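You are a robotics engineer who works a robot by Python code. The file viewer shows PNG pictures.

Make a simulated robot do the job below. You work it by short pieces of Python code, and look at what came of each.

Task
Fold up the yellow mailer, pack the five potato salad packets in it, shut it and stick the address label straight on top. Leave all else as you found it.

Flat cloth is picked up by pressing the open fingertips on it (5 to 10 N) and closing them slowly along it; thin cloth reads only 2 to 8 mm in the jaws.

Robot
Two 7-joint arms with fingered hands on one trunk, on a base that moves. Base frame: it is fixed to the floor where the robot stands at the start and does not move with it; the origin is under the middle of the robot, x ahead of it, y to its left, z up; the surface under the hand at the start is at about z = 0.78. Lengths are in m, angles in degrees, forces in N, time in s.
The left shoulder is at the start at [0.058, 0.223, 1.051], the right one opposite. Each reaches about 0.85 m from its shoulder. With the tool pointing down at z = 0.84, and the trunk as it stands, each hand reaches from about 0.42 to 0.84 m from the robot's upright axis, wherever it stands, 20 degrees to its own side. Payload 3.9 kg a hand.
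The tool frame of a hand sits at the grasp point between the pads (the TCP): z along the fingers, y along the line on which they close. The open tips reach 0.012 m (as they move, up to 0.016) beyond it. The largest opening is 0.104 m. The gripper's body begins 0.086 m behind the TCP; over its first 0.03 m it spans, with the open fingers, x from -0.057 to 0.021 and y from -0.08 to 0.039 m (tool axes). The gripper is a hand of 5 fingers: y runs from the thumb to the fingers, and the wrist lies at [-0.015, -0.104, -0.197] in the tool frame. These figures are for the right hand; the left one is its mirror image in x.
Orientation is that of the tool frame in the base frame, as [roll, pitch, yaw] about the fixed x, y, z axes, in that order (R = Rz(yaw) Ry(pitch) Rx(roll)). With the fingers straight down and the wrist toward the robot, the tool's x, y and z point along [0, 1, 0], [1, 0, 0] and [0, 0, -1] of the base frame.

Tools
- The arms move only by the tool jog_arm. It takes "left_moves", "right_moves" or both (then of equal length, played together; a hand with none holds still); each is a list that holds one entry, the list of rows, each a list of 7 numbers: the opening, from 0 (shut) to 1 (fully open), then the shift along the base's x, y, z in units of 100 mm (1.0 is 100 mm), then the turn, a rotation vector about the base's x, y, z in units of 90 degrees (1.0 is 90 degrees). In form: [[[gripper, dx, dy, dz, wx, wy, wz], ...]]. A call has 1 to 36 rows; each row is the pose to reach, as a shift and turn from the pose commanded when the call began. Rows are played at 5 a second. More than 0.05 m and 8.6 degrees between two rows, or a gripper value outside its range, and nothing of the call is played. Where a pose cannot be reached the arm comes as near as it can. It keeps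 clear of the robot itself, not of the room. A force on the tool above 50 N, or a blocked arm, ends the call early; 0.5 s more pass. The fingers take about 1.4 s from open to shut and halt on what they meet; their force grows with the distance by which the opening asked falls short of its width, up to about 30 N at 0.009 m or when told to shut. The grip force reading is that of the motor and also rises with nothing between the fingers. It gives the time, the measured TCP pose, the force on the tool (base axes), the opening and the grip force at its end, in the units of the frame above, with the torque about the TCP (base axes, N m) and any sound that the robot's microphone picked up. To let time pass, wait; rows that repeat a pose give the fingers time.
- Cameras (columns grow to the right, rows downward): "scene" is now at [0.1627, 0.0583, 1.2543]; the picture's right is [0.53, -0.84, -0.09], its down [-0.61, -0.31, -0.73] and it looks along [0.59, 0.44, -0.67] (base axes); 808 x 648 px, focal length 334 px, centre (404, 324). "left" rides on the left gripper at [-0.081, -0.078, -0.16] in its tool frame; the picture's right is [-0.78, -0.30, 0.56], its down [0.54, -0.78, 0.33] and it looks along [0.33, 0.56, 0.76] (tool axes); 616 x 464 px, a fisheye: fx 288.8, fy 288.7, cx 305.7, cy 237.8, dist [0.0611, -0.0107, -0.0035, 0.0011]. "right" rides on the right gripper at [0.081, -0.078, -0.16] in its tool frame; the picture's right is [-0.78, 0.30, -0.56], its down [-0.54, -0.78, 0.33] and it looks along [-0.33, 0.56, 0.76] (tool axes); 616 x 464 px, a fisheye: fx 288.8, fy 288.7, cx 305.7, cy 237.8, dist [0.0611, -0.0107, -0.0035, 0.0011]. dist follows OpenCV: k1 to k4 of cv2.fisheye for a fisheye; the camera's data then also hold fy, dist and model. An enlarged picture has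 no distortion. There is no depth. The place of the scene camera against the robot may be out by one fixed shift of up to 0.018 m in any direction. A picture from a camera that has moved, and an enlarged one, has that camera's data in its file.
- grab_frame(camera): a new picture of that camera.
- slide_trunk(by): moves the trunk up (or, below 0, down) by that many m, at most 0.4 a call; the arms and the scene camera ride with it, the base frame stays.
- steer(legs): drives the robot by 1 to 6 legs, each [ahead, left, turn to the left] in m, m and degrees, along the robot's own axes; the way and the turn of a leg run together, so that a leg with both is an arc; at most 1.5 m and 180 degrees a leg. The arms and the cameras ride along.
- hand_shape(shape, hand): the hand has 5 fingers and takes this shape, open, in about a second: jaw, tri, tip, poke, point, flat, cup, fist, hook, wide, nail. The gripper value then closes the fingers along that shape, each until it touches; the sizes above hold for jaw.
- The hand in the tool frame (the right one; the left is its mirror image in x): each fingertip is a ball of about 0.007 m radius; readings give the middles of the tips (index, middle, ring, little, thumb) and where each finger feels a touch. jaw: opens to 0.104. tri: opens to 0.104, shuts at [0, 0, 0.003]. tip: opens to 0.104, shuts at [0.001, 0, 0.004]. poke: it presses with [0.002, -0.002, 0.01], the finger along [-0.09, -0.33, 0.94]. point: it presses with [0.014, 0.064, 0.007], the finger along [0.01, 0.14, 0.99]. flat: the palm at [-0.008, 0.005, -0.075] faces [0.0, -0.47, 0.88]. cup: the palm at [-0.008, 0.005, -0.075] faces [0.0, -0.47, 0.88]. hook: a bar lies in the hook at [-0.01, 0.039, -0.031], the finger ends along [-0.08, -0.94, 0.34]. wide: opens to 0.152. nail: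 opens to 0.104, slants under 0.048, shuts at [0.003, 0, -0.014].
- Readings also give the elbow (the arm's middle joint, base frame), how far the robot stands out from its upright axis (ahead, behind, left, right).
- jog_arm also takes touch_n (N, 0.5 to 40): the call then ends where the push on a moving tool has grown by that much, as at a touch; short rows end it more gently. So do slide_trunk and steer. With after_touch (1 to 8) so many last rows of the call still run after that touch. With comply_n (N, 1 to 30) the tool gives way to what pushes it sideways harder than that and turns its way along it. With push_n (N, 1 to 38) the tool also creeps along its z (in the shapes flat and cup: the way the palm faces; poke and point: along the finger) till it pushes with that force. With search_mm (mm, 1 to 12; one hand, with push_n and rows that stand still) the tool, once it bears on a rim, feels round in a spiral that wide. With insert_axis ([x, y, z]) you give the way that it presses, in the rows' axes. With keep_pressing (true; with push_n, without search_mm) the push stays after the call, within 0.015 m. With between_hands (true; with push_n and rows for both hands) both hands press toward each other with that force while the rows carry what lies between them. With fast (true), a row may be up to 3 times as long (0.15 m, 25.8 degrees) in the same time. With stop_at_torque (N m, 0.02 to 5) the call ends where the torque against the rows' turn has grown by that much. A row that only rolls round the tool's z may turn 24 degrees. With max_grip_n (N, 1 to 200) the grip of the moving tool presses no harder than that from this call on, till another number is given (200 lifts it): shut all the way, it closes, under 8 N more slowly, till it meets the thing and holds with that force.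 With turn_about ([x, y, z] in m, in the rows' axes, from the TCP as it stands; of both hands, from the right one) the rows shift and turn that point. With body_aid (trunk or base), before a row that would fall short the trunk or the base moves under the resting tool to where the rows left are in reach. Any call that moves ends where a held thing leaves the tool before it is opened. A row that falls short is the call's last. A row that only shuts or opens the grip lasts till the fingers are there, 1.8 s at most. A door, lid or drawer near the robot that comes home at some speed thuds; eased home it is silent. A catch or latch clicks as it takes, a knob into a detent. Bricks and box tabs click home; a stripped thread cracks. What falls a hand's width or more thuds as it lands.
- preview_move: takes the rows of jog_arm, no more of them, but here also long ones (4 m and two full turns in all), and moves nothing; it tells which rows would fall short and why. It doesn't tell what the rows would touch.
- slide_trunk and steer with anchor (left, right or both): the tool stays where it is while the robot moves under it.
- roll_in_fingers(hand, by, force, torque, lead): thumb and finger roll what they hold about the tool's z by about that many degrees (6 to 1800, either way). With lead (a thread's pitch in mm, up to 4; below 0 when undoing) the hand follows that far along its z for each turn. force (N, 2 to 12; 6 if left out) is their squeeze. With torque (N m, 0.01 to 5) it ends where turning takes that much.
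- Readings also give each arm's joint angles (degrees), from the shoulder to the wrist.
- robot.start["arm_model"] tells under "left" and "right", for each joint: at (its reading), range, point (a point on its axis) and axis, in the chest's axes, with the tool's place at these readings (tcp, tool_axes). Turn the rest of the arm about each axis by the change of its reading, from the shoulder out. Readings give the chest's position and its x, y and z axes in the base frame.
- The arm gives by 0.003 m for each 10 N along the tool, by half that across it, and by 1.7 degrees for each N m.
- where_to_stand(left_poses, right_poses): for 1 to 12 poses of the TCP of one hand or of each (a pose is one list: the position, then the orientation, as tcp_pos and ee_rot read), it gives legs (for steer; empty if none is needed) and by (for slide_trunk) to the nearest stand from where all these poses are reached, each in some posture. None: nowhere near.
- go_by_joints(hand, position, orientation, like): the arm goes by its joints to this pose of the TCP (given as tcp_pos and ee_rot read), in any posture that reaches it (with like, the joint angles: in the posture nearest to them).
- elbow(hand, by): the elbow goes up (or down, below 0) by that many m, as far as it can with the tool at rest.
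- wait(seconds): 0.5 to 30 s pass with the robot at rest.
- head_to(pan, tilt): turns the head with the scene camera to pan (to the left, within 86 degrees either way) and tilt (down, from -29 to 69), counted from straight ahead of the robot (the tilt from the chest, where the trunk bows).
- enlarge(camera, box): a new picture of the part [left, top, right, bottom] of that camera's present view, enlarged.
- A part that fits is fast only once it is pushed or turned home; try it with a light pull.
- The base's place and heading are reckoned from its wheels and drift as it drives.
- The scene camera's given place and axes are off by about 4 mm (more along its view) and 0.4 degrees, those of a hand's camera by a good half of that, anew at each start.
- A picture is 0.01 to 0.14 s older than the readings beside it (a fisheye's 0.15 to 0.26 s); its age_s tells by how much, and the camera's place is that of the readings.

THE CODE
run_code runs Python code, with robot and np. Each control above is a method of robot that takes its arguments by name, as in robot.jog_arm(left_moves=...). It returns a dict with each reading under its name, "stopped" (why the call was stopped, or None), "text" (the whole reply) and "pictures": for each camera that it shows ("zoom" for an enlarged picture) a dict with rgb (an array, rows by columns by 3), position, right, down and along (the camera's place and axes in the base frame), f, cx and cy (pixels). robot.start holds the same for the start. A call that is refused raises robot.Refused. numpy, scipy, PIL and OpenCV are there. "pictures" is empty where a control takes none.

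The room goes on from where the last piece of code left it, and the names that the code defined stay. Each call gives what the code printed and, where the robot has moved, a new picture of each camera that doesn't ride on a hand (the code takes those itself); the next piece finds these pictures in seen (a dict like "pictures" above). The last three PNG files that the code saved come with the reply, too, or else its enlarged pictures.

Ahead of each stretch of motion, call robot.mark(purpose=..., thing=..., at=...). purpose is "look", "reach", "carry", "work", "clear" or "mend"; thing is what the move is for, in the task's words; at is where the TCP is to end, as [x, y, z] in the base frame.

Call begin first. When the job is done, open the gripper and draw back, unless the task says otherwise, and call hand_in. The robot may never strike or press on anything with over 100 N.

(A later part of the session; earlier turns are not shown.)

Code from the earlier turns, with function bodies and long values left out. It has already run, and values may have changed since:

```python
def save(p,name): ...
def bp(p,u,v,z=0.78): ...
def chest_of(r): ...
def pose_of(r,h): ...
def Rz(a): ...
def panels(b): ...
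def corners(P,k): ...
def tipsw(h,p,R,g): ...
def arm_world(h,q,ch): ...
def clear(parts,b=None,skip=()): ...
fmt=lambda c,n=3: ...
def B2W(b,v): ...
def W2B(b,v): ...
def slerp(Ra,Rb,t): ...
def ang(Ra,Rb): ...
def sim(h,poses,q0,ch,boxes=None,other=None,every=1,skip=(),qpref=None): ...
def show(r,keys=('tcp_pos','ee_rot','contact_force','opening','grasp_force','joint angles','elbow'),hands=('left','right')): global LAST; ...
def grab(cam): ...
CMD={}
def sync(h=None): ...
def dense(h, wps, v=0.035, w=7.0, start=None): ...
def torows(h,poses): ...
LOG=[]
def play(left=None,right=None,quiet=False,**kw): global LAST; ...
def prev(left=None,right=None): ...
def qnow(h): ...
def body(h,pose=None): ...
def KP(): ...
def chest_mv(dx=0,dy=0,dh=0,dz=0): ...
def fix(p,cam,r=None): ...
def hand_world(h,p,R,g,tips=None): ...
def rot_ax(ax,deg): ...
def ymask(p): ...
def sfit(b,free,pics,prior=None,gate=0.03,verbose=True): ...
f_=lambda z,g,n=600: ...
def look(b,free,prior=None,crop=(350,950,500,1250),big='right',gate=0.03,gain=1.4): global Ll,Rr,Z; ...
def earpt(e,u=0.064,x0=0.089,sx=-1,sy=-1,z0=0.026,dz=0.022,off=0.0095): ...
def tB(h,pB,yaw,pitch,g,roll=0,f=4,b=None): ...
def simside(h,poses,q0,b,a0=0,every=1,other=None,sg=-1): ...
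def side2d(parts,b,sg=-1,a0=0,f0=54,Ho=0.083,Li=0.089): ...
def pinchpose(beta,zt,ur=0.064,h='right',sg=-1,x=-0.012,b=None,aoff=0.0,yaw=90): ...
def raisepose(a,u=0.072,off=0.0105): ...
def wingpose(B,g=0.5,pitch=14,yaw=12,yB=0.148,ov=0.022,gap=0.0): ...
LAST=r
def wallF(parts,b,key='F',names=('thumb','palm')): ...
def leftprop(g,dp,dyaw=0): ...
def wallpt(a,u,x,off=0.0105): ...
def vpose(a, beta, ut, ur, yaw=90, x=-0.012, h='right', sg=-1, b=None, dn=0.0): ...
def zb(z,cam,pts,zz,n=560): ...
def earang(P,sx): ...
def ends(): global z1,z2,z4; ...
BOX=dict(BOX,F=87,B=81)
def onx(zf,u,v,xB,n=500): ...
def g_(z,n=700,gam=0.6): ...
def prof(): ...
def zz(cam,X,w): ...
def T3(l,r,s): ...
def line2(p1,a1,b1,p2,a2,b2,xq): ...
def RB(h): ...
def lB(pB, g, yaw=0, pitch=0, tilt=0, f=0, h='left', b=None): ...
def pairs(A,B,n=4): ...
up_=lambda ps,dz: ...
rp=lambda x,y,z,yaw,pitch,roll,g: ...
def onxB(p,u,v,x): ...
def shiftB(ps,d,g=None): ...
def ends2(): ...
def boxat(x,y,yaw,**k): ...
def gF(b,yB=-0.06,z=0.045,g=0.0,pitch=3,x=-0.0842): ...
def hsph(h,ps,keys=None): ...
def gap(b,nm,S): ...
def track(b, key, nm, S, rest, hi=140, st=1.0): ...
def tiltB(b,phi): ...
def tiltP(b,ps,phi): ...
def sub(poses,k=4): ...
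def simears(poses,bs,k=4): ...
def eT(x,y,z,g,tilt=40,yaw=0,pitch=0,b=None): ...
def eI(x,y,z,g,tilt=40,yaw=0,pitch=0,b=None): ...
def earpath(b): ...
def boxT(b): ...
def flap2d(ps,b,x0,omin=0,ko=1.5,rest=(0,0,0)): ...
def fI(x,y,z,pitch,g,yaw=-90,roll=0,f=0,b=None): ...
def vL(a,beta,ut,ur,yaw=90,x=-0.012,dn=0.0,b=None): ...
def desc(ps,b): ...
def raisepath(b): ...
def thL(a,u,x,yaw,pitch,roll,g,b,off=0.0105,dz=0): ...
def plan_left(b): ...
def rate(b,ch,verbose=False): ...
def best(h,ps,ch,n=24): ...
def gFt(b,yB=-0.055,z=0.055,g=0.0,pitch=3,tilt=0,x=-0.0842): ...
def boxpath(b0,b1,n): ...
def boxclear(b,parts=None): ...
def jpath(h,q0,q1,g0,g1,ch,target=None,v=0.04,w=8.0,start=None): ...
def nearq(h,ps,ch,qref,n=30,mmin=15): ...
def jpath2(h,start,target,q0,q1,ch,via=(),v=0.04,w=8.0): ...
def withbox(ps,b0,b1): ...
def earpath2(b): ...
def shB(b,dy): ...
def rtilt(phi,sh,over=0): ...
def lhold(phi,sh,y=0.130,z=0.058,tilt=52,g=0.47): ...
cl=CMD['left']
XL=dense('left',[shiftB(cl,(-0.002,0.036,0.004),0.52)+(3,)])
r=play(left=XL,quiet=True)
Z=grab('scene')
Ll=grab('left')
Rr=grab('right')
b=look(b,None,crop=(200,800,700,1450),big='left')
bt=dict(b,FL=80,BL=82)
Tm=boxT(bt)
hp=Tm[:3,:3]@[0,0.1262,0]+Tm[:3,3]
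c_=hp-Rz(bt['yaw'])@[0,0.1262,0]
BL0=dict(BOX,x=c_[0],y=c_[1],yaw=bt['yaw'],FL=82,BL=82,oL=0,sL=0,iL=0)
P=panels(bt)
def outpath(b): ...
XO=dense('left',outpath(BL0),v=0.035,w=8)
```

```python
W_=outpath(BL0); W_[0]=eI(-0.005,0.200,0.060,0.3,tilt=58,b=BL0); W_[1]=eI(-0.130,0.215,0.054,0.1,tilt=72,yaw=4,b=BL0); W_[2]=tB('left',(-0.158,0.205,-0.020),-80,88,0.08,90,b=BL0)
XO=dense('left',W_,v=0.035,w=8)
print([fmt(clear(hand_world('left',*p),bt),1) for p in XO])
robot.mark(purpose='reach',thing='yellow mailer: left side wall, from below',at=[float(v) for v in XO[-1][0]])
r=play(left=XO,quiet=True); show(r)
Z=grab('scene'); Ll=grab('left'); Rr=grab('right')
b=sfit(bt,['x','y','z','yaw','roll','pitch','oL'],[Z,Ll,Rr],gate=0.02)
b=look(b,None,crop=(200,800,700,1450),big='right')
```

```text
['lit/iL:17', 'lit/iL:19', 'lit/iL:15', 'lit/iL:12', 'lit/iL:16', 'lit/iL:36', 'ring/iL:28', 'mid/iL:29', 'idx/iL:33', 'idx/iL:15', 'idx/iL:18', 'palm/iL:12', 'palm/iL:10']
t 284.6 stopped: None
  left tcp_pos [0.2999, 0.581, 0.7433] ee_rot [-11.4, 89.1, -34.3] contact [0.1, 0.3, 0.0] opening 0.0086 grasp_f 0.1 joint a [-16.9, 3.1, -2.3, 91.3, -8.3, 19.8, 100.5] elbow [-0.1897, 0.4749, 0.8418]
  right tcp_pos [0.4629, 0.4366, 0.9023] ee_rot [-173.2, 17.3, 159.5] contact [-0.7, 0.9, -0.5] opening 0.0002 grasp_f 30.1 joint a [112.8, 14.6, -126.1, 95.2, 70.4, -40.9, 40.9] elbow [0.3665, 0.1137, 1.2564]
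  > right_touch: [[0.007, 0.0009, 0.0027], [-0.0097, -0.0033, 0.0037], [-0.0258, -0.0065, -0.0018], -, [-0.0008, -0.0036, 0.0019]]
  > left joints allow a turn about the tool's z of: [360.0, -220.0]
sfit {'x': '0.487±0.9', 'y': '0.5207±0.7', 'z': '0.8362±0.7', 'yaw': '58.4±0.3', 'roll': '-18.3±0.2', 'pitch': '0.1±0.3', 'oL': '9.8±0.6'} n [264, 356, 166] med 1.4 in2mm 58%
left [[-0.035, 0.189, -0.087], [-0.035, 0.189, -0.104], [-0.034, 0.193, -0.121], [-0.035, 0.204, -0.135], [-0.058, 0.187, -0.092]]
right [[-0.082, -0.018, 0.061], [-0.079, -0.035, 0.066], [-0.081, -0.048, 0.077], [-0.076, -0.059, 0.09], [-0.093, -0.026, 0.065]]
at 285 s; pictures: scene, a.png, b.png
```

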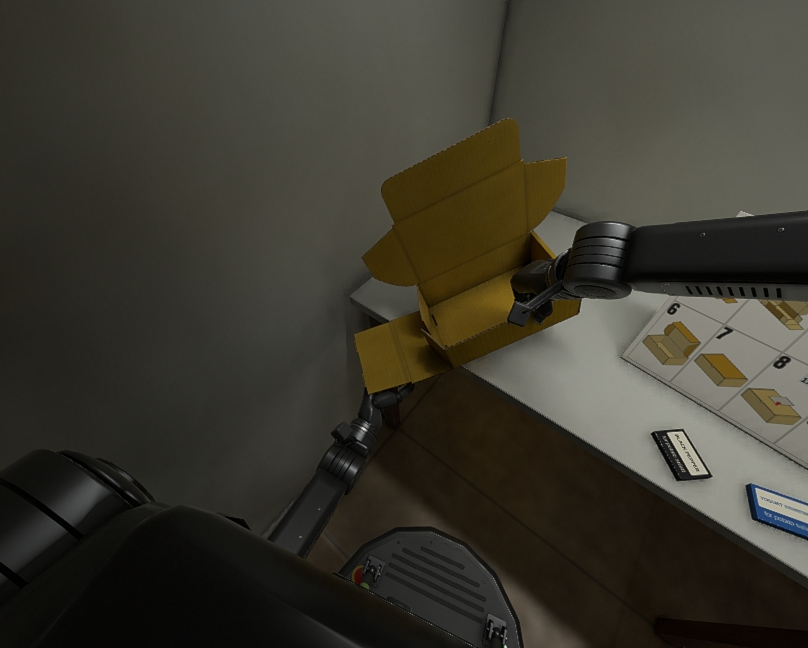

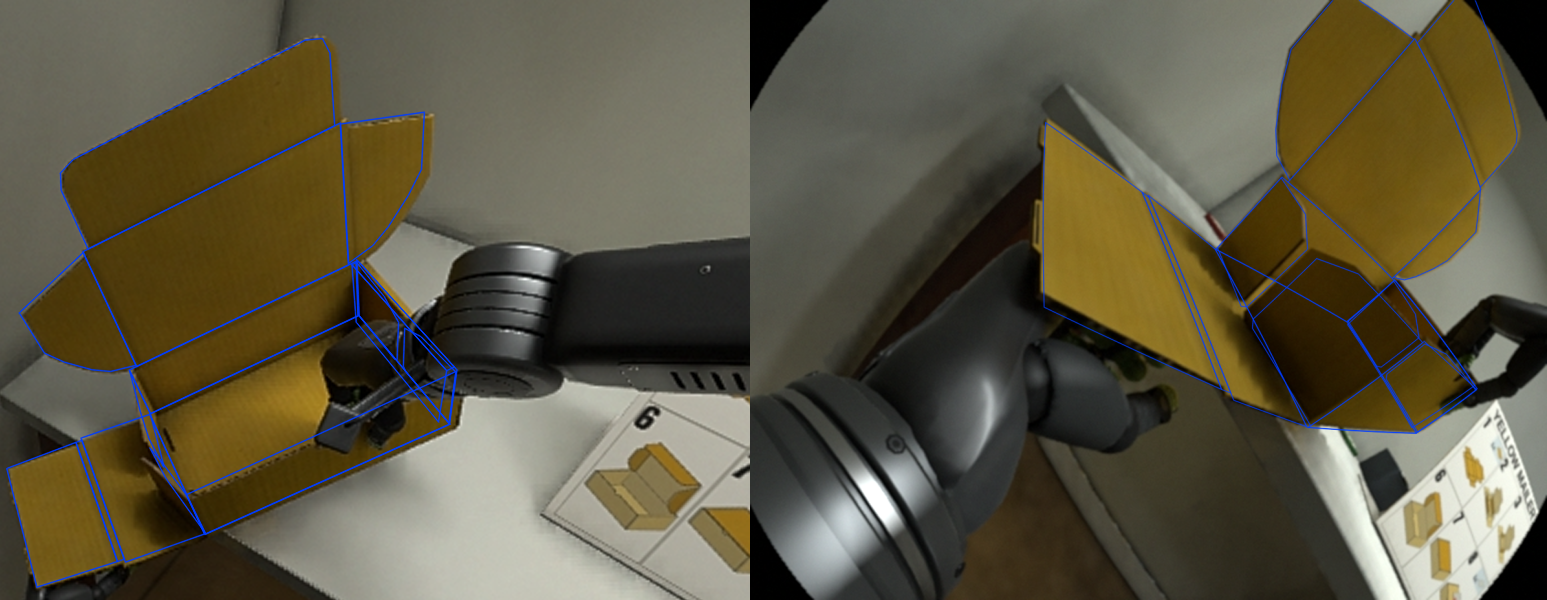

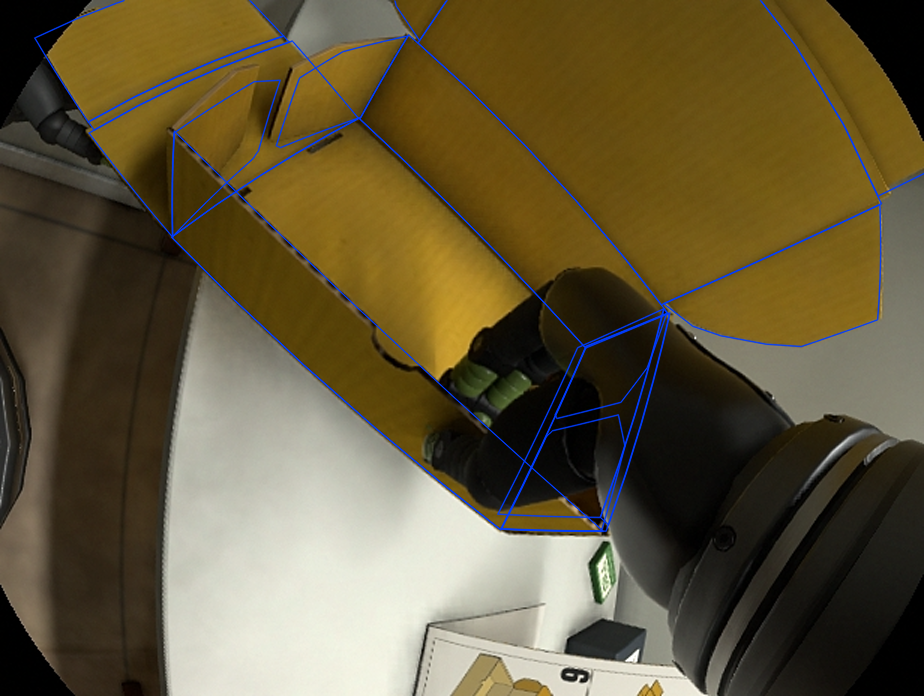

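```python
def play(left=None,right=None,quiet=True,tol=0.018,**kw):
    n=max(len(x) for x in (left,right) if x)
    P={h:(list(x)+[x[-1]]*(n-len(x))) for h,x in (('left',left),('right',right)) if x}
    k=int(np.ceil(n/36)); per=int(np.ceil(n/k))
    for a in range(0,n,per):
        r=robot.jog_arm(**{h+'_moves':torows(h,x[a:a+per]) for h,x in P.items()},**kw); LOG.append(r['text'])
        global LAST; LAST=r; bad=False
        for h,x in P.items():
            CMD[h]=x[a:a+per][-1]; p,R=pose_of(r,h); d=np.linalg.norm(p-CMD[h][0])
            if r['stopped'] or kw.get('push_n') or kw.get('comply_n') or d>tol or ang(R,CMD[h][1])>5:
                print('  [%s off target by %.1f mm %.1f deg -> resync]'%(h,d*1000,ang(R,CMD[h][1]))); sync(h); bad=True
            elif d>0.004: print('  [%s is %s mm off its aim]'%(h,np.round((p-CMD[h][0])*1000)))
        if bad and a+per<n: print('  [rest not played]'); break
    if not quiet: show(r,hands=tuple(P))
    return r
bt=dict(b); Tm=boxT(bt); hp=Tm[:3,:3]@[0,0.1262,0]+Tm[:3,3]; c_=hp-Rz(bt['yaw'])@[0,0.1262,0]
BL0=dict(BOX,x=c_[0],y=c_[1],yaw=bt['yaw'],FL=70,BL=75,oL=0,sL=0,iL=0); print('hinge z',round(hp[2]-0.783,4),np.round(c_,4))
cr=CMD['right']; pB=(cr[0]-Tm[:3,3])@Tm[:3,:3]; print('pinch in box',np.round(pB,4))
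pB[2]=0.0535
ax=Rz(bt['yaw'])@np.array([1.,0,0]); Rlev=rot_ax(ax,18.3)@cr[1]; plev=B2W(BL0,pB)
XR=[cr]*2+[(cr[0]+(plev-cr[0])*t,slerp(cr[1],Rlev,t),0.0) for t in (0.2,0.4,0.6,0.8,1.0)]+[(plev+[0,0,-0.005],Rlev,0.0),(plev+[0,0,-0.010],Rlev,0.0)]
XL=dense('left',[thL(0,0.070,-0.058,-82,91,90,0.08,BL0,dz=0.003)+(2,),thL(14,0.070,-0.056,-82,91,88,0.08,BL0)+(5,)])
print(np.round(plev,4)); ch=chest_of(LAST)
sim('right',XR,qnow('right'),ch,None,None,every=4); sim('left',XL,qnow('left'),ch,dict(BL0,oL=14),None,every=3); prev(right=XR)
```

```text
hinge z 0.0136 [0.4924 0.5173 0.7966]
pinch in box [-0.0834 -0.0427  0.0551]
[0.4851 0.4239 0.8365]
0 [0.463 0.438 0.902] e0 [ 113   14 -126   95   70  -41   41] m21 | idx/table:108 thumb/table:112 mid/table:113 ring/table:122
4 [0.476 0.429 0.863] e0 [ 106   19 -126   89   80  -31   29] m21 | idx/table:70 mid/table:72 thumb/table:72 ring/table:77
8 [0.485 0.424 0.826] e0 [  98   22 -123   82   93  -27   13] m24 | mid/table:34 idx/table:34 thumb/table:36 ring/table:38
0 [0.298 0.583 0.761] e0 [-18   4  -3  95  -8  17 102] m27 | idx/oL:25 idx/sL:26 idx/iL:27 thumb/oL:29
3 [0.297 0.584 0.781] e0 [-19   5  -3  99  -8  14 102] m28 | idx/oL:5 idx/sL:6 idx/iL:7 thumb/oL:10
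6 [0.298 0.585 0.79 ] e0 [-19   6  -3 101  -8  14 102] m29 | idx/oL:-4 idx/sL:-3 idx/iL:-2 thumb/oL:2
every row is in reach
at 285 s; pictures: scene
```

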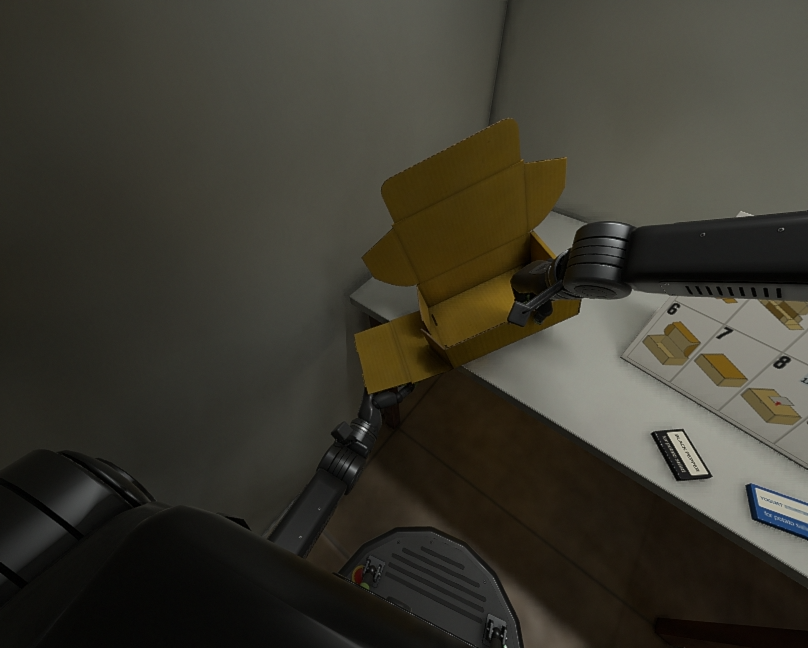

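```python
XL=dense('left',[thL(0,0.070,-0.058,-82,91,90,0.08,BL0,dz=-0.002)+(2,),thL(10,0.070,-0.056,-82,91,88,0.08,BL0)+(5,)])
robot.mark(purpose='work',thing='yellow mailer: set it flat and take up the left side wall',at=[float(v) for v in XL[-1][0]])
r=play(left=XL,right=XR); show(r)
Z=grab('scene'); Ll=grab('left'); Rr=grab('right')
b=sfit(dict(BL0,oL=14),['x','y','yaw','oL','B'],[Z,Ll,Rr],gate=0.025)
b=look(b,None,crop=(250,850,700,1450),big='left')
za=zz('right',B2W(b,(0,0.135,0.04)),70); zb_=zz('left',B2W(b,(0,0.15,0.02)),60); zc=zz('scene',B2W(b,(0,0.14,0.03)),50)
save(np.hstack([f_(za,1.8,640),f_(zb_,1.8,640),f_(zc,2,640)]),'c.png')
```

```text
[left is [-2. -4. -2.] mm off its aim]
  [right is [ 1. -0. 10.] mm off its aim]
t 286.9 stopped: None
  left tcp_pos [0.2959, 0.5807, 0.7834] ee_rot [53.6, 88.0, 30.3] contact [0.0, 0.1, -3.6] opening 0.0087 grasp_f 0.0 joint a [-19.0, 4.8, -2.8, 99.6, -7.9, 14.7, 100.6] elbow [-0.2028, 0.4827, 0.8462]
  right tcp_pos [0.4861, 0.4237, 0.8364] ee_rot [-177.1, -0.5, 158.8] contact [-2.4, -4.7, 14.2] opening 0.0002 grasp_f 29.8 joint a [97.3, 23.7, -119.0, 83.1, 89.9, -29.9, 13.7] elbow [0.3843, 0.0684, 1.1713]
  > left_touch: [[-0.0098, 0.013, 0.0078], -, -, -, -]
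  > right_touch: [[0.0057, 0.0002, 0.0034], [-0.0099, -0.0035, 0.0032], [-0.0266, -0.0072, -0.0023], -, [-0.0006, -0.0053, 0.0017]]
  > left joints allow a turn about the tool's z of: [360.0, -210.0]
  > right joints allow a turn about the tool's z of: [0.0, 0.0]
sfit {'x': '0.4938±1.0', 'y': '0.5184±0.7', 'yaw': '59.1±0.2', 'oL': '12.4±0.3', 'B': '91.1±0.3'} n [252, 303, 184] med 1.7 in2mm 55%
left [[-0.036, 0.2, 0.007], [-0.036, 0.199, -0.01], [-0.035, 0.203, -0.027], [-0.035, 0.215, -0.041], [-0.06, 0.198, 0.001]]
right [[-0.083, -0.036, 0.051], [-0.08, -0.053, 0.05], [-0.083, -0.069, 0.056], [-0.077, -0.083, 0.066], [-0.094, -0.044, 0.051]]
at 287 s; pictures: scene, a.png, b.png, c.png
```

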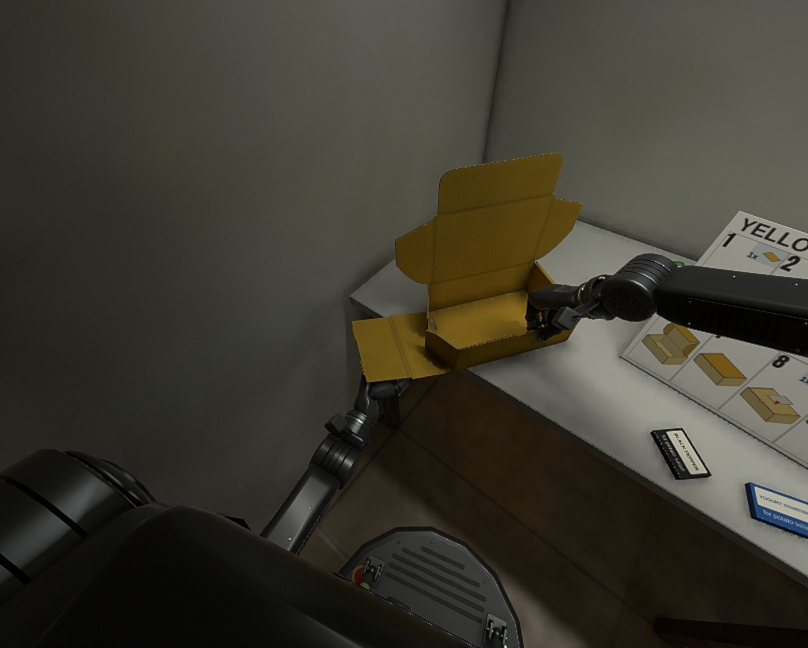

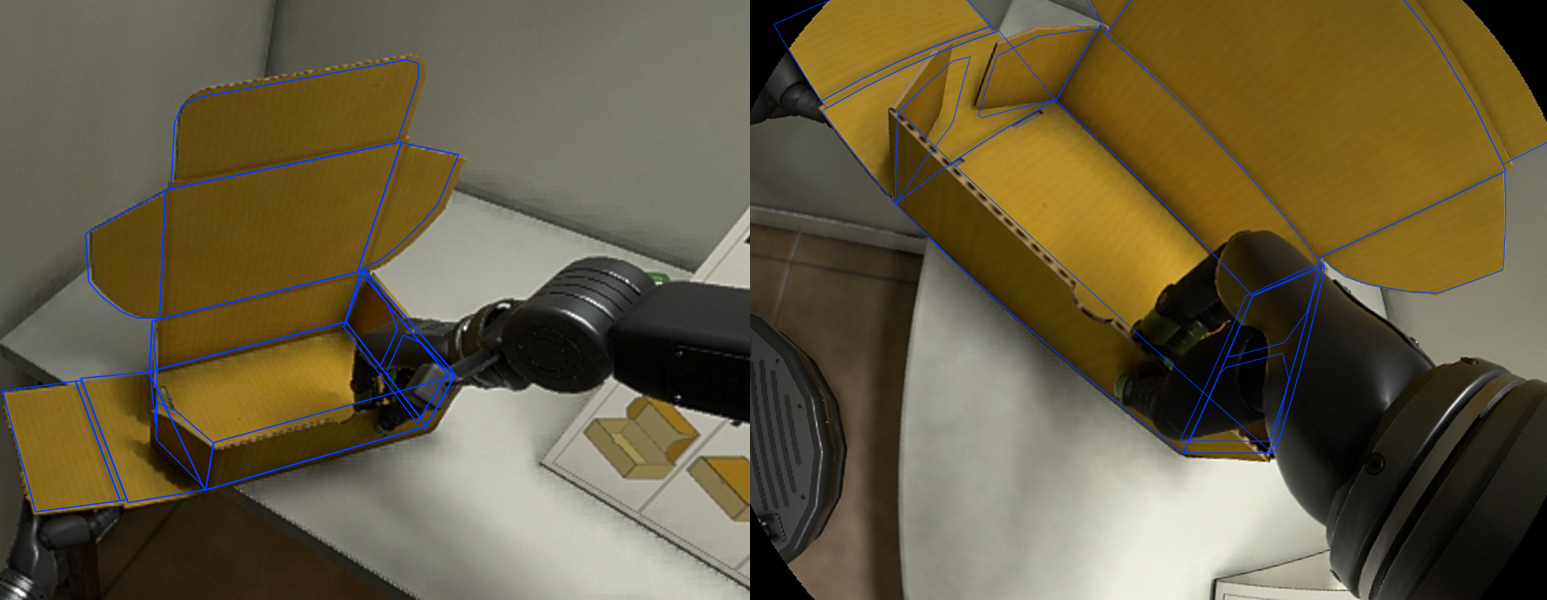

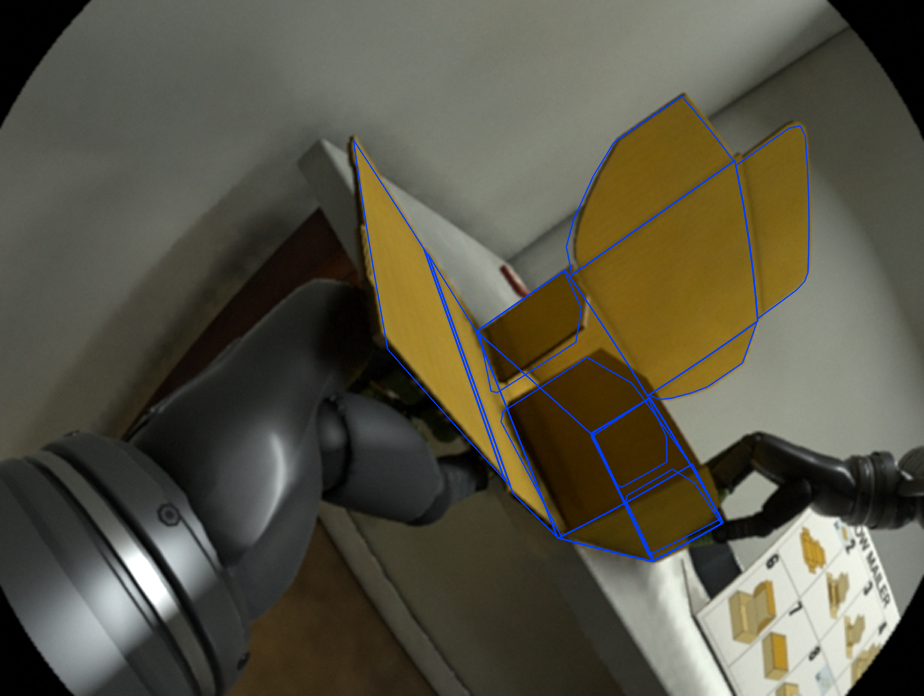

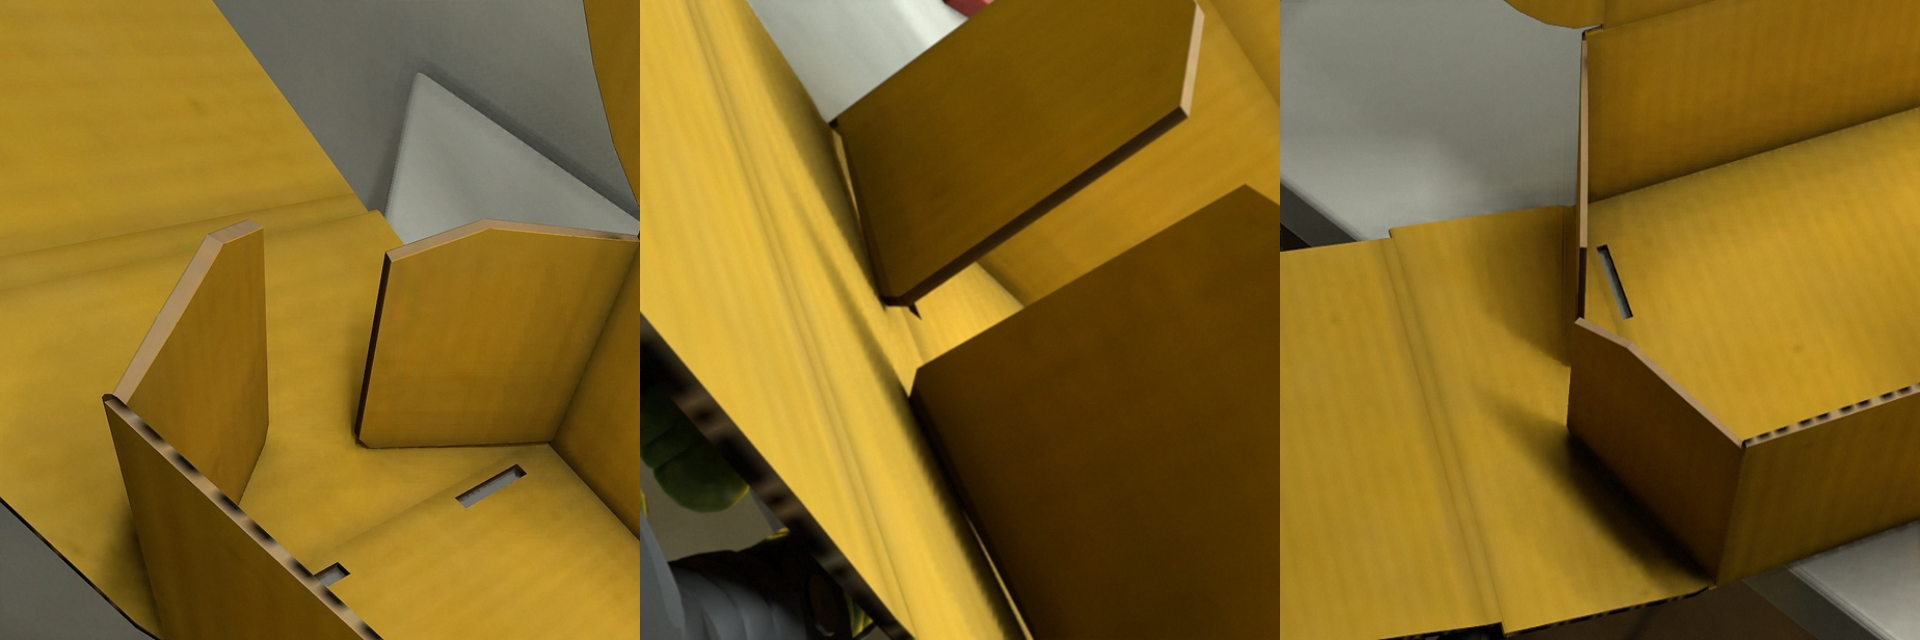

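```python
BOX.update(x=0.4938,y=0.5184,yaw=59.1,oL=3,FL=57,BL=62,B=91,F=88); BW=BOX
Rr=grab('right'); zf=fix(za,'right')
def topcorner(p,u,v,z,n=640):
    H_,W_=p['rgb'].shape[:2]; return np.round(W2B(BOX,bp(p,u*W_/n,v*H_/n,0.783+z)),3)
print('front tip bottom',topcorner(zf,267,428,0.010),'back tip bottom',topcorner(zf,360,440,0.007),'back root',topcorner(zf,551,443,0.001))
def rT(x,y,z,yaw,pitch,g,f=4): return tB('right',(x,y,z),yaw,pitch,g,f=f,b=BOX)
ch=chest_of(LAST)
KP=[rT(-0.043,0.072,0.105,80,14,1.0),rT(-0.043,0.072,0.008,80,16,1.0),rT(-0.043,0.072,0.004,80,20,0.45),rT(-0.043,0.072,0.004,80,12,0.12)]
for ps in KP:
    print(np.round([W2B(BOX,t) for t in tipsw('right',*ps)],3).tolist(),best('right',ps,ch,20),fmt(clear(hand_world('right',*ps),BOX),3))
    S,nm=hsph('right',ps,['idx','mid','ring','lit']); print('   ',[track(dict(BOX,**{e:135}),e,e,S,55)[0] for e in ('FL','BL')])
```

```text
front tip bottom [-0.014  0.162  0.01 ] back tip bottom [0.01  0.15  0.007] back root [0.082 0.125 0.001]
[[-0.029, 0.187, 0.133], [-0.012, 0.184, 0.132], [0.005, 0.181, 0.136], [0.018, 0.171, 0.154], [-0.043, 0.072, 0.105]] [([73, -3, -63, 46, 106, -83, -77], 20), ([72, -3, -60, 46, 103, -84, -77], 20)] thumb/F:41 lit/wL:55 idx/FL:58
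    [55.0, 55.0]
[[-0.029, 0.186, 0.04], [-0.012, 0.183, 0.039], [0.005, 0.18, 0.043], [0.018, 0.17, 0.06], [-0.043, 0.072, 0.008]] [([66, -9, -57, 30, -81, 82, 87], 14), ([65, -9, -56, 30, 97, -83, -92], 14)] idx/FL:-7 mid/FL:-6 lit/BL:-2
    [74.0, 65.0]
[[-0.039, 0.131, 0.024], [-0.022, 0.128, 0.024], [-0.006, 0.124, 0.028], [0.008, 0.117, 0.042], [-0.043, 0.072, 0.004]] [([69, -12, -57, 12, 105, -87, -106], 10), ([69, -13, -49, 12, 97, -87, -106], 10)] thumb/base:-4 thumb/table:-1 idx/FL:9
    [134.0, 106.0]
[[-0.044, 0.1, 0.009], [-0.027, 0.097, 0.009], [-0.012, 0.094, 0.013], [0.003, 0.09, 0.026], [-0.043, 0.072, 0.004]] [([70, -7, -69, 23, 109, -82, -98], 16), ([68, -8, -57, 23, 97, -84, -98], 15)] thumb/base:-4 thumb/table:-1 mid/base:0
    [140.0, 119.0]
at 287 s; pictures: none, as the robot has not moved
```

```python
def keyL(b): return [thL(3,0.070,-0.056,-82,91,88,0.08,b),thL(45,0.068,-0.052,-82,88,80,0.12,b),thL(72,0.066,-0.045,-84,86,65,0.2,b),thL(88,0.055,-0.022,-90,78,10,0.68,b),vL(90,0,0.048,0.058,b=b),vL(90,-85,0.03,0.060,b=b)]
def keyR(b): return [tB('right',(-0.020,0.070,0.105),86,14,1.0,b=b),tB('right',(-0.020,0.070,0.008),86,16,1.0,b=b),tB('right',(-0.020,0.070,0.006),86,22,0.35,b=b),tB('right',(-0.035,-0.05,0.008),30,0,0.1,b=b)]
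for (dx,dy,dz),(bx,by) in [((0.09,0.02,0),(0,0)),((0.07,0.0,-0.06),(0,0)),((0,0,0),(-0.018,-0.06)),((0.06,0.02,0),(0,-0.04))]:
    b_=dict(BOX,x=BOX['x']+bx,y=BOX['y']+by); c_=chest_mv(dx,dy,0,dz)
    f=lambda h,PS:[(x[0][1],x[0][0][3]) if x else None for x in (best(h,ps,c_,14) for ps in PS)]
    print((dx,dy,dz),(bx,by),'L',f('left',keyL(b_)),'R',f('right',keyR(b_)))
```

```text
(0.09, 0.02, 0) (0, 0) L [(39, 105), (17, 114), (31, 113), (18, 102), (25, 119), (15, 113)] R [(25, 66), (22, 56), (22, 48), (39, 81)]
(0.07, 0.0, -0.06) (0, 0) L [(23, 116), (10, 124), (16, 122), (14, 108), (24, 120), (19, 111)] R [(21, 57), (19, 51), (18, 43), (43, 78)]
(0, 0, 0) (-0.018, -0.06) L [(43, 101), (35, 109), (37, 107), (41, 96), (34, 110), (33, 99)] R [(30, 57), (25, 44), (21, 28), (42, 68)]
(0.06, 0.02, 0) (0, -0.04) L [(40, 104), (31, 113), (32, 112), (29, 102), (26, 118), (21, 108)] R [(32, 69), (29, 59), (28, 49), (45, 80)]
at 287 s; pictures: none, as the robot has not moved
```

```python
D=np.array([-0.022,-0.075,0]); BN=dict(BOX,x=BOX['x']+D[0],y=BOX['y']+D[1],FL=60,BL=66,oL=2); print(boxclear(BN))
cr=CMD['right']; cl=CMD['left']; pr=np.array([cr[0][0],cr[0][1],0.8365])
pre=tB('right',(-0.020,0.072,0.100),86,12,1.0,b=BN)
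XR=dense('right',[(pr,None,0.0,1),(pr+D,None,0.0,3),(None,None,0.35,2),(pr+D+[0,0,0.058],None,0.45,2)])
XR+=dense('right',[pre],w=8,start=XR[-1])
XL=dense('left',[(cl[0]+[0,0,-0.016],None,None,1),(cl[0]+D+[0.002,0.002,-0.018],None,None,3)])
ch=chest_of(LAST); QL=sim('left',XL,qnow('left'),ch,BN,None,every=3)
oL={**hand_world('left',*XL[-1]),**arm_world('left',QL[-1],ch)}
QR=sim('right',XR,qnow('right'),ch,[BOX]*1+[dict(BOX,x=BOX['x']+D[0]*t,y=BOX['y']+D[1]*t) for t in (1/3,2/3)]+[BN]*30,oL,every=2,skip=('table',)); prev(right=XR)
```

```text
box/card:52 box/wall:183
0 [0.297 0.585 0.769] e0 [-18   5  -3  96  -8  17 101] m28 | idx/iL:-1 thumb/iL:1 idx/sL:3 palm/iL:4
3 [0.277 0.512 0.767] e0 [-25  -3  -5  99 -11  20  94] m20 | palm/iL:-0 idx/iL:0 thumb/iL:2 idx/sL:2
0 [0.485 0.424 0.836] e0 [  97   23 -119   82   91  -31   13] m28 | idx/F:-3 mid/F:-0 thumb/F:0 ring/F:4 | other idx/idx:209
2 [0.47  0.374 0.836] e0 [ 100   31 -122   93   85  -29   17] m25 | idx/F:-3 mid/F:-0 thumb/F:0 ring/F:4 | other idx/thumb:219
4 [0.463 0.349 0.836] e0 [ 101   35 -123   97   83  -28   18] m24 | idx/F:6 mid/F:9 thumb/F:9 ring/F:13 | other idx/thumb:225
6 [0.463 0.349 0.866] e0 [ 104   37 -122   99   86  -31   17] m25 | idx/F:18 thumb/F:19 mid/F:21 ring/F:25 | other idx/thumb:232
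8 [0.452 0.364 0.895] e0 [ 105   37 -118   98   98  -33    2] m29 | thumb/F:30 idx/F:37 mid/F:41 ring/F:48 | other idx/idx:225
10 [0.43  0.393 0.895] e0 [  98   35 -110   94  111  -37  -23] m37 | thumb/F:22 idx/F:50 mid/F:58 ring/F:68 | other idx/idx:188
12 [0.408 0.423 0.896] e0 [  92   30 -102   87  120  -45  -44] m44 | thumb/F:18 idx/F:61 lit/lid:62 idx/FL:68 | other idx/idx:156
14 [0.385 0.452 0.897] e0 [ 87  24 -96  79 126 -55 -61] m38 | thumb/F:27 idx/FL:43 lit/lid:50 ring/BL:53 | other idx/idx:132
16 [0.363 0.482 0.897] e0 [ 84  15 -92  69 130 -66 -76] m34 | lit/wL:44 idx/FL:44 ring/BL:47 lit/lid:47 | other idx/idx:121
17 [0.352 0.497 0.897] e0 [ 84  10 -91  63 132 -72 -83] m32 | palm/lid:40 palm/wL:40 wrist/tuck:40 lit/lid:40 | other idx/idx:119
every row is in reach
at 287 s; pictures: scene
```

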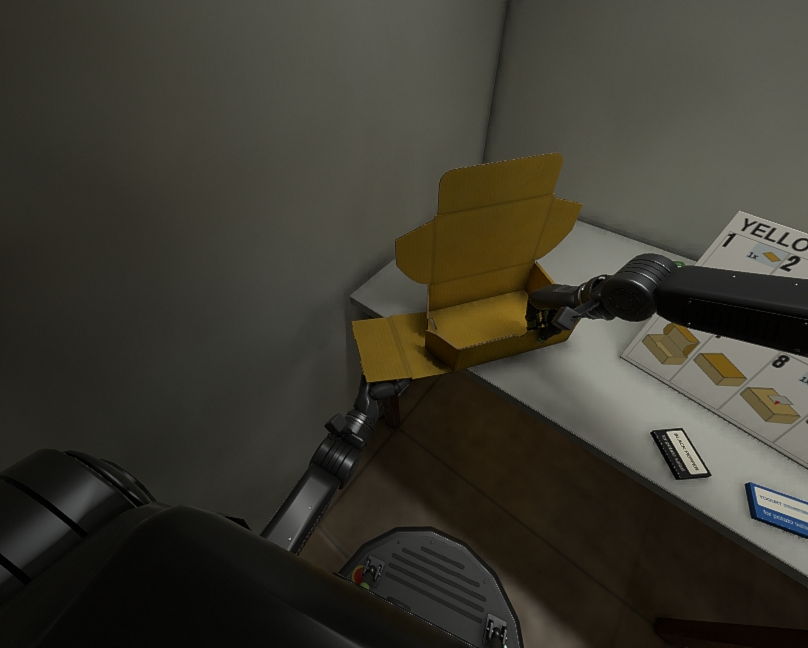

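```python
robot.mark(purpose='mend',thing='yellow mailer: left ears sprang back out',at=[float(v) for v in pre[0]])
r=play(left=XL,right=XR); show(r)
Z=grab('scene'); Ll=grab('left'); Rr=grab('right')
b=sfit(BN,['x','y','yaw','oL','FL','BL'],[Z,Ll,Rr],gate=0.025,prior={'FL':5,'BL':5})
b=look(b,None,crop=(250,850,750,1500),big='right')
```

```text
[left is [-1. -4.  1.] mm off its aim]
t 292.2 stopped: None
  left tcp_pos [0.2764, 0.5079, 0.7679] ee_rot [59.6, 87.8, 36.3] contact [0.6, -0.1, -0.1] opening 0.0083 grasp_f 0.2 joint a [-25.4, -2.8, -6.8, 99.5, -5.7, 20.2, 88.8] elbow [-0.2181, 0.4253, 0.858]
  right tcp_pos [0.3514, 0.4963, 0.899] ee_rot [168.1, 0.3, -124.5] contact [-0.1, 0.3, -1.2] opening 0.1013 grasp_f 0.0 joint a [83.7, 10.9, -90.4, 63.9, 131.5, -72.4, -82.7] elbow [0.3736, 0.1441, 1.1054]
  > left joints allow a turn about the tool's z of: [360.0, -180.0]
  > right joints allow a turn about the tool's z of: [60.0, -90.0]
sfit {'x': '0.4723±1.3', 'y': '0.4395±0.7', 'yaw': '59.4±0.4', 'oL': '4.8±0.4', 'FL': '59.8±6.8', 'BL': '66.2±6.8'} n [250, 283, 103] med 2.3 in2mm 42%
left [[-0.029, 0.201, -0.009], [-0.028, 0.201, -0.026], [-0.027, 0.205, -0.043], [-0.027, 0.216, -0.057], [-0.053, 0.199, -0.014]]
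right [[-0.015, 0.19, 0.125], [0.002, 0.19, 0.124], [0.019, 0.189, 0.128], [0.034, 0.181, 0.147], [-0.017, 0.076, 0.101]]
at 292 s; pictures: scene, a.png, b.png
```

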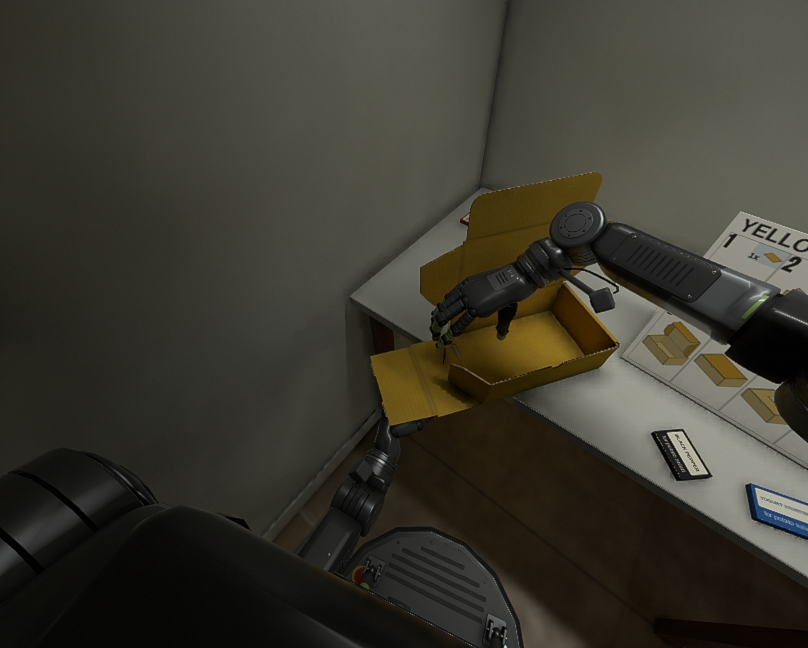

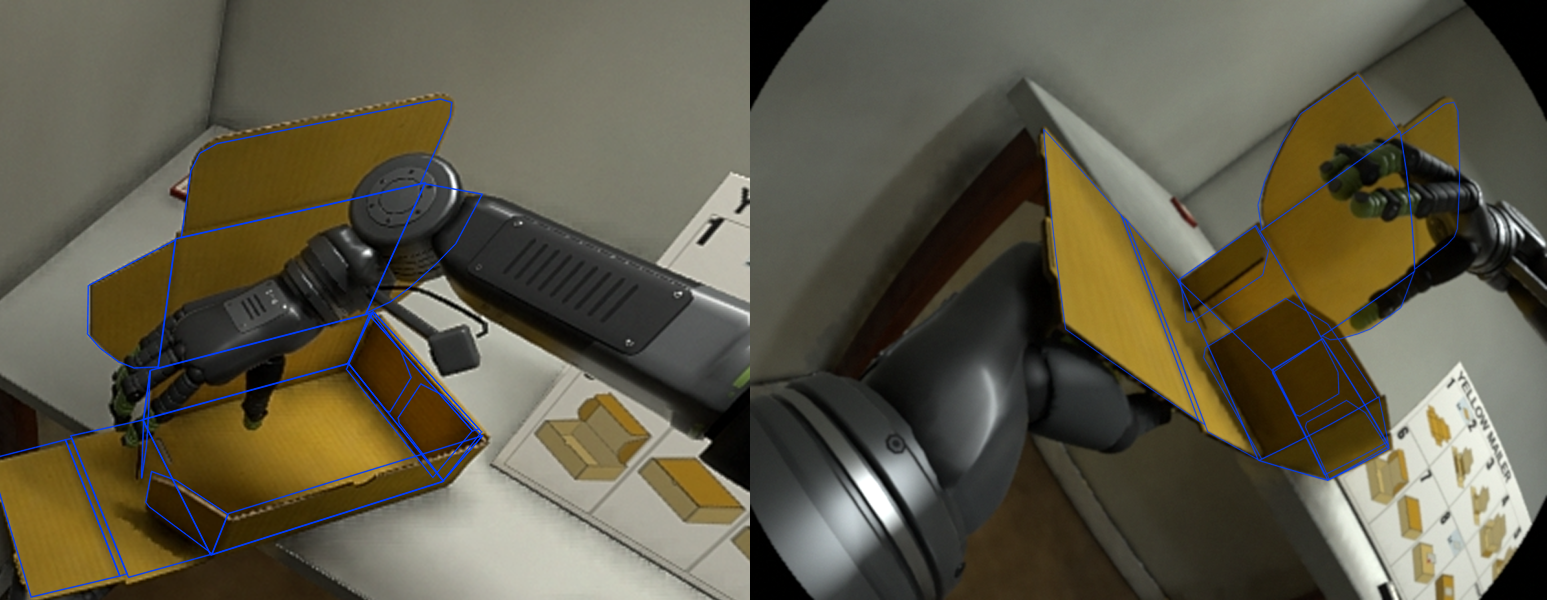

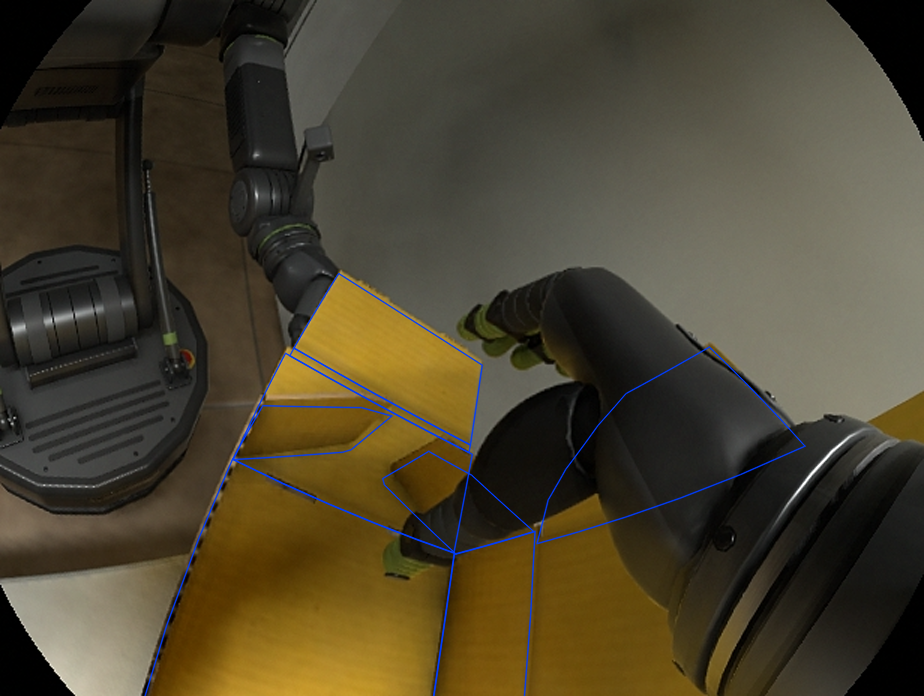

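```python
BOX.update(x=0.4725,y=0.441,yaw=59.4,oL=4,FL=57,BL=55,F=88,B=91); BW=BOX
rT=lambda x,y,z,yaw,pitch,g:tB('right',(x,y,z),yaw,pitch,g,b=BOX)
XR=dense('right',[rT(-0.023,0.074,0.020,87,12,1.0)+(3,),rT(-0.023,0.074,0.003,87,13,1.0)+(2,),rT(-0.023,0.074,0.002,86,15,0.65)+(3,),rT(-0.023,0.074,0.002,84,21,0.34)+(3,)])
st=dict(BOX)
for ps in XR:
    S,nm=hsph('right',ps,['idx','mid','ring','lit']); o=[]
    for e in ('FL','BL'): st[e],i=track(st,e,e,S,55); o.append((st[e],nm[i] if i is not None else '-'))
    print(np.round([W2B(BOX,t) for t in tipsw('right',*ps)[[0,2,3]]],3).tolist(),o,fmt(clear(hand_world('right',*ps),st,skip=('base','table')),3))
sim('right',XR,qnow('right'),chest_of(LAST),None,body('left'),every=5); prev(right=XR)
```

```text
[[-0.018, 0.191, 0.097], [0.016, 0.189, 0.1], [0.031, 0.181, 0.118]] [(55.0, '-'), (55, '-')] idx/FL:30 ring/BL:34 mid/FL:34
[[-0.021, 0.191, 0.07], [0.014, 0.189, 0.074], [0.028, 0.181, 0.092]] [(55.0, '-'), (55, '-')] idx/FL:12 ring/BL:15 mid/FL:18
[[-0.023, 0.191, 0.044], [0.011, 0.189, 0.047], [0.026, 0.182, 0.065]] [(57.0, 'idx'), (55, '-')] idx/FL:1 ring/BL:4 mid/FL:4
[[-0.023, 0.191, 0.036], [0.011, 0.189, 0.039], [0.026, 0.181, 0.057]] [(67.0, 'idx'), (56.0, 'lit')] lit/BL:1 idx/FL:1 ring/BL:2
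[[-0.023, 0.19, 0.029], [0.011, 0.189, 0.032], [0.026, 0.181, 0.05]] [(79.0, 'idx'), (73.0, 'lit')] idx/FL:1 lit/BL:1 ring/BL:5
[[-0.023, 0.178, 0.027], [0.011, 0.177, 0.03], [0.025, 0.169, 0.047]] [(89.0, 'idx'), (85.0, 'lit')] lit/BL:1 idx/FL:1 ring/BL:7
[[-0.023, 0.166, 0.025], [0.011, 0.164, 0.028], [0.025, 0.157, 0.044]] [(98.0, 'idx'), (97.0, 'lit')] idx/FL:1 lit/BL:1 mid/FL:9
[[-0.024, 0.154, 0.022], [0.01, 0.152, 0.026], [0.025, 0.145, 0.042]] [(106.0, 'idx'), (105.0, 'lit')] idx/FL:1 lit/BL:1 mid/FL:10
[[-0.024, 0.143, 0.022], [0.01, 0.141, 0.025], [0.024, 0.134, 0.04]] [(114.0, 'idx'), (112.0, 'lit')] lit/BL:1 idx/FL:1 ring/BL:12
[[-0.024, 0.133, 0.021], [0.01, 0.129, 0.024], [0.024, 0.123, 0.038]] [(120.0, 'idx'), (119.0, 'lit')] idx/FL:1 lit/BL:1 thumb/FL:7
[[-0.024, 0.122, 0.019], [0.009, 0.118, 0.023], [0.024, 0.111, 0.036]] [(127.0, 'idx'), (125.0, 'lit')] thumb/FL:-1 lit/BL:1 idx/FL:1
0 [0.351 0.495 0.871] e0 [ 81  10 -91  61 131 -72 -85] m33 | thumb/table:68 ring/table:104 mid/table:105 idx/table:111 | other idx/idx:93
5 [0.354 0.488 0.8  ] e0 [ 74   7 -92  52 130 -72 -95] m30 | thumb/table:-2 ring/table:42 lit/table:47 mid/table:47 | other idx/idx:29
10 [0.379 0.473 0.797] e0 [  71    8  -88   43  135  -78 -102] m29 | thumb/table:-3 mid/table:14 idx/table:17 ring/table:18 | other idx/idx:70
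every row is in reach
at 292 s; pictures: scene
```

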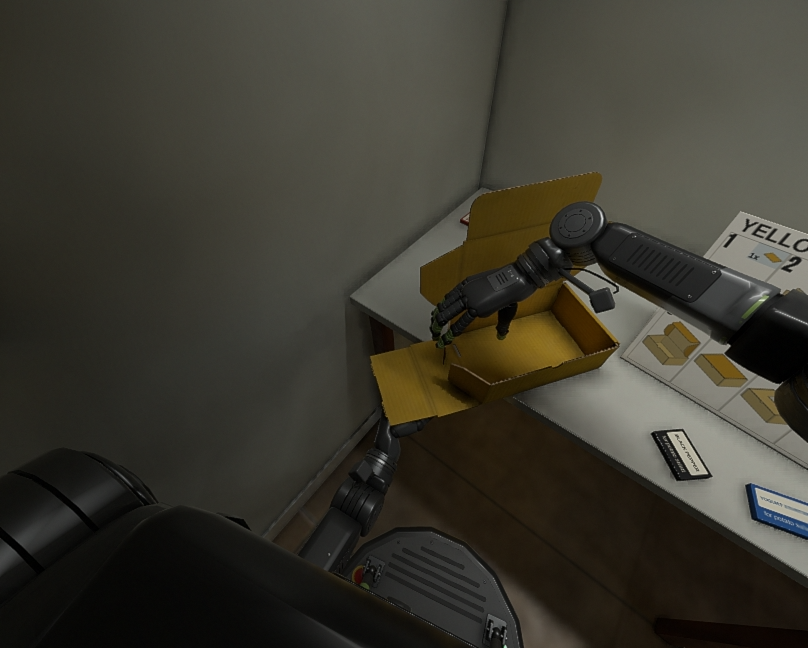

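```python
XR=dense('right',[rT(-0.023,0.074,0.020,87,8,1.0)+(3,),rT(-0.023,0.074,0.003,87,9,1.0)+(2,),rT(-0.023,0.074,0.002,86,10,0.6)+(3,),rT(-0.023,0.074,0.002,85,13,0.20)+(3,)])
st=dict(BOX)
for ps in XR:
    S,nm=hsph('right',ps,['idx','mid','ring','lit']); o=[]
    for e in ('FL','BL'): st[e],i=track(st,e,e,S,55); o.append((st[e],nm[i] if i is not None else '-'))
    print(np.round([W2B(BOX,t) for t in tipsw('right',*ps)[[0,2,3]]],3).tolist(),o,fmt(clear(hand_world('right',*ps),st,skip=('table',)),4))
S,nm=hsph('right',XR[-1]); print([(a,round(min(gap(dict(st,oL=a),k,S)[0] for k in ('oL','sL','iL'))*1000)) for a in (55,60,65,70,75,80)])
```

```text
[[-0.018, 0.191, 0.094], [0.016, 0.189, 0.098], [0.031, 0.182, 0.116]] [(55.0, '-'), (55, '-')] idx/FL:28 ring/BL:32 mid/FL:33 mid/BL:34
[[-0.021, 0.192, 0.065], [0.014, 0.19, 0.068], [0.028, 0.183, 0.086]] [(55.0, '-'), (55, '-')] idx/FL:11 ring/BL:13 mid/FL:17 lit/BL:19
[[-0.023, 0.192, 0.036], [0.011, 0.191, 0.039], [0.026, 0.185, 0.057]] [(59.0, 'idx'), (55, 'lit')] idx/FL:1 mid/FL:3 lit/BL:3 ring/BL:4
[[-0.023, 0.192, 0.028], [0.011, 0.191, 0.031], [0.026, 0.184, 0.05]] [(69.0, 'idx'), (62.0, 'lit')] lit/BL:1 idx/FL:1 ring/BL:3 mid/FL:3
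[[-0.023, 0.192, 0.021], [0.011, 0.191, 0.024], [0.026, 0.184, 0.042]] [(79.0, 'idx'), (78.0, 'lit')] thumb/base:-5 idx/FL:1 lit/BL:1 mid/FL:5
[[-0.023, 0.178, 0.019], [0.011, 0.177, 0.022], [0.025, 0.171, 0.039]] [(89.0, 'idx'), (90.0, 'lit')] thumb/base:-6 lit/BL:1 idx/FL:1 mid/oL:6
[[-0.024, 0.164, 0.017], [0.01, 0.163, 0.02], [0.025, 0.157, 0.037]] [(98.0, 'idx'), (100.0, 'lit')] thumb/base:-6 idx/FL:1 lit/BL:1 mid/oL:5
[[-0.024, 0.151, 0.014], [0.01, 0.149, 0.018], [0.025, 0.144, 0.034]] [(107.0, 'idx'), (108.0, 'lit')] thumb/base:-6 lit/BL:1 idx/FL:1 mid/oL:4
[[-0.025, 0.137, 0.013], [0.009, 0.135, 0.017], [0.024, 0.13, 0.031]] [(115.0, 'idx'), (116.0, 'lit')] thumb/base:-7 idx/FL:1 lit/BL:1 mid/oL:4
[[-0.025, 0.123, 0.011], [0.008, 0.121, 0.015], [0.023, 0.117, 0.029]] [(122.0, 'idx'), (123.0, 'lit')] thumb/base:-7 lit/BL:1 idx/FL:1 mid/base:3
[[-0.026, 0.11, 0.009], [0.007, 0.107, 0.013], [0.022, 0.103, 0.026]] [(129.0, 'idx'), (129.0, 'lit')] thumb/base:-6 thumb/FL:-3 mid/base:1 idx/base:1
[(55, 10), (60, 10), (65, 10), (70, 8), (75, 7), (80, 5)]
at 292 s; pictures: none, as the robot has not moved
```

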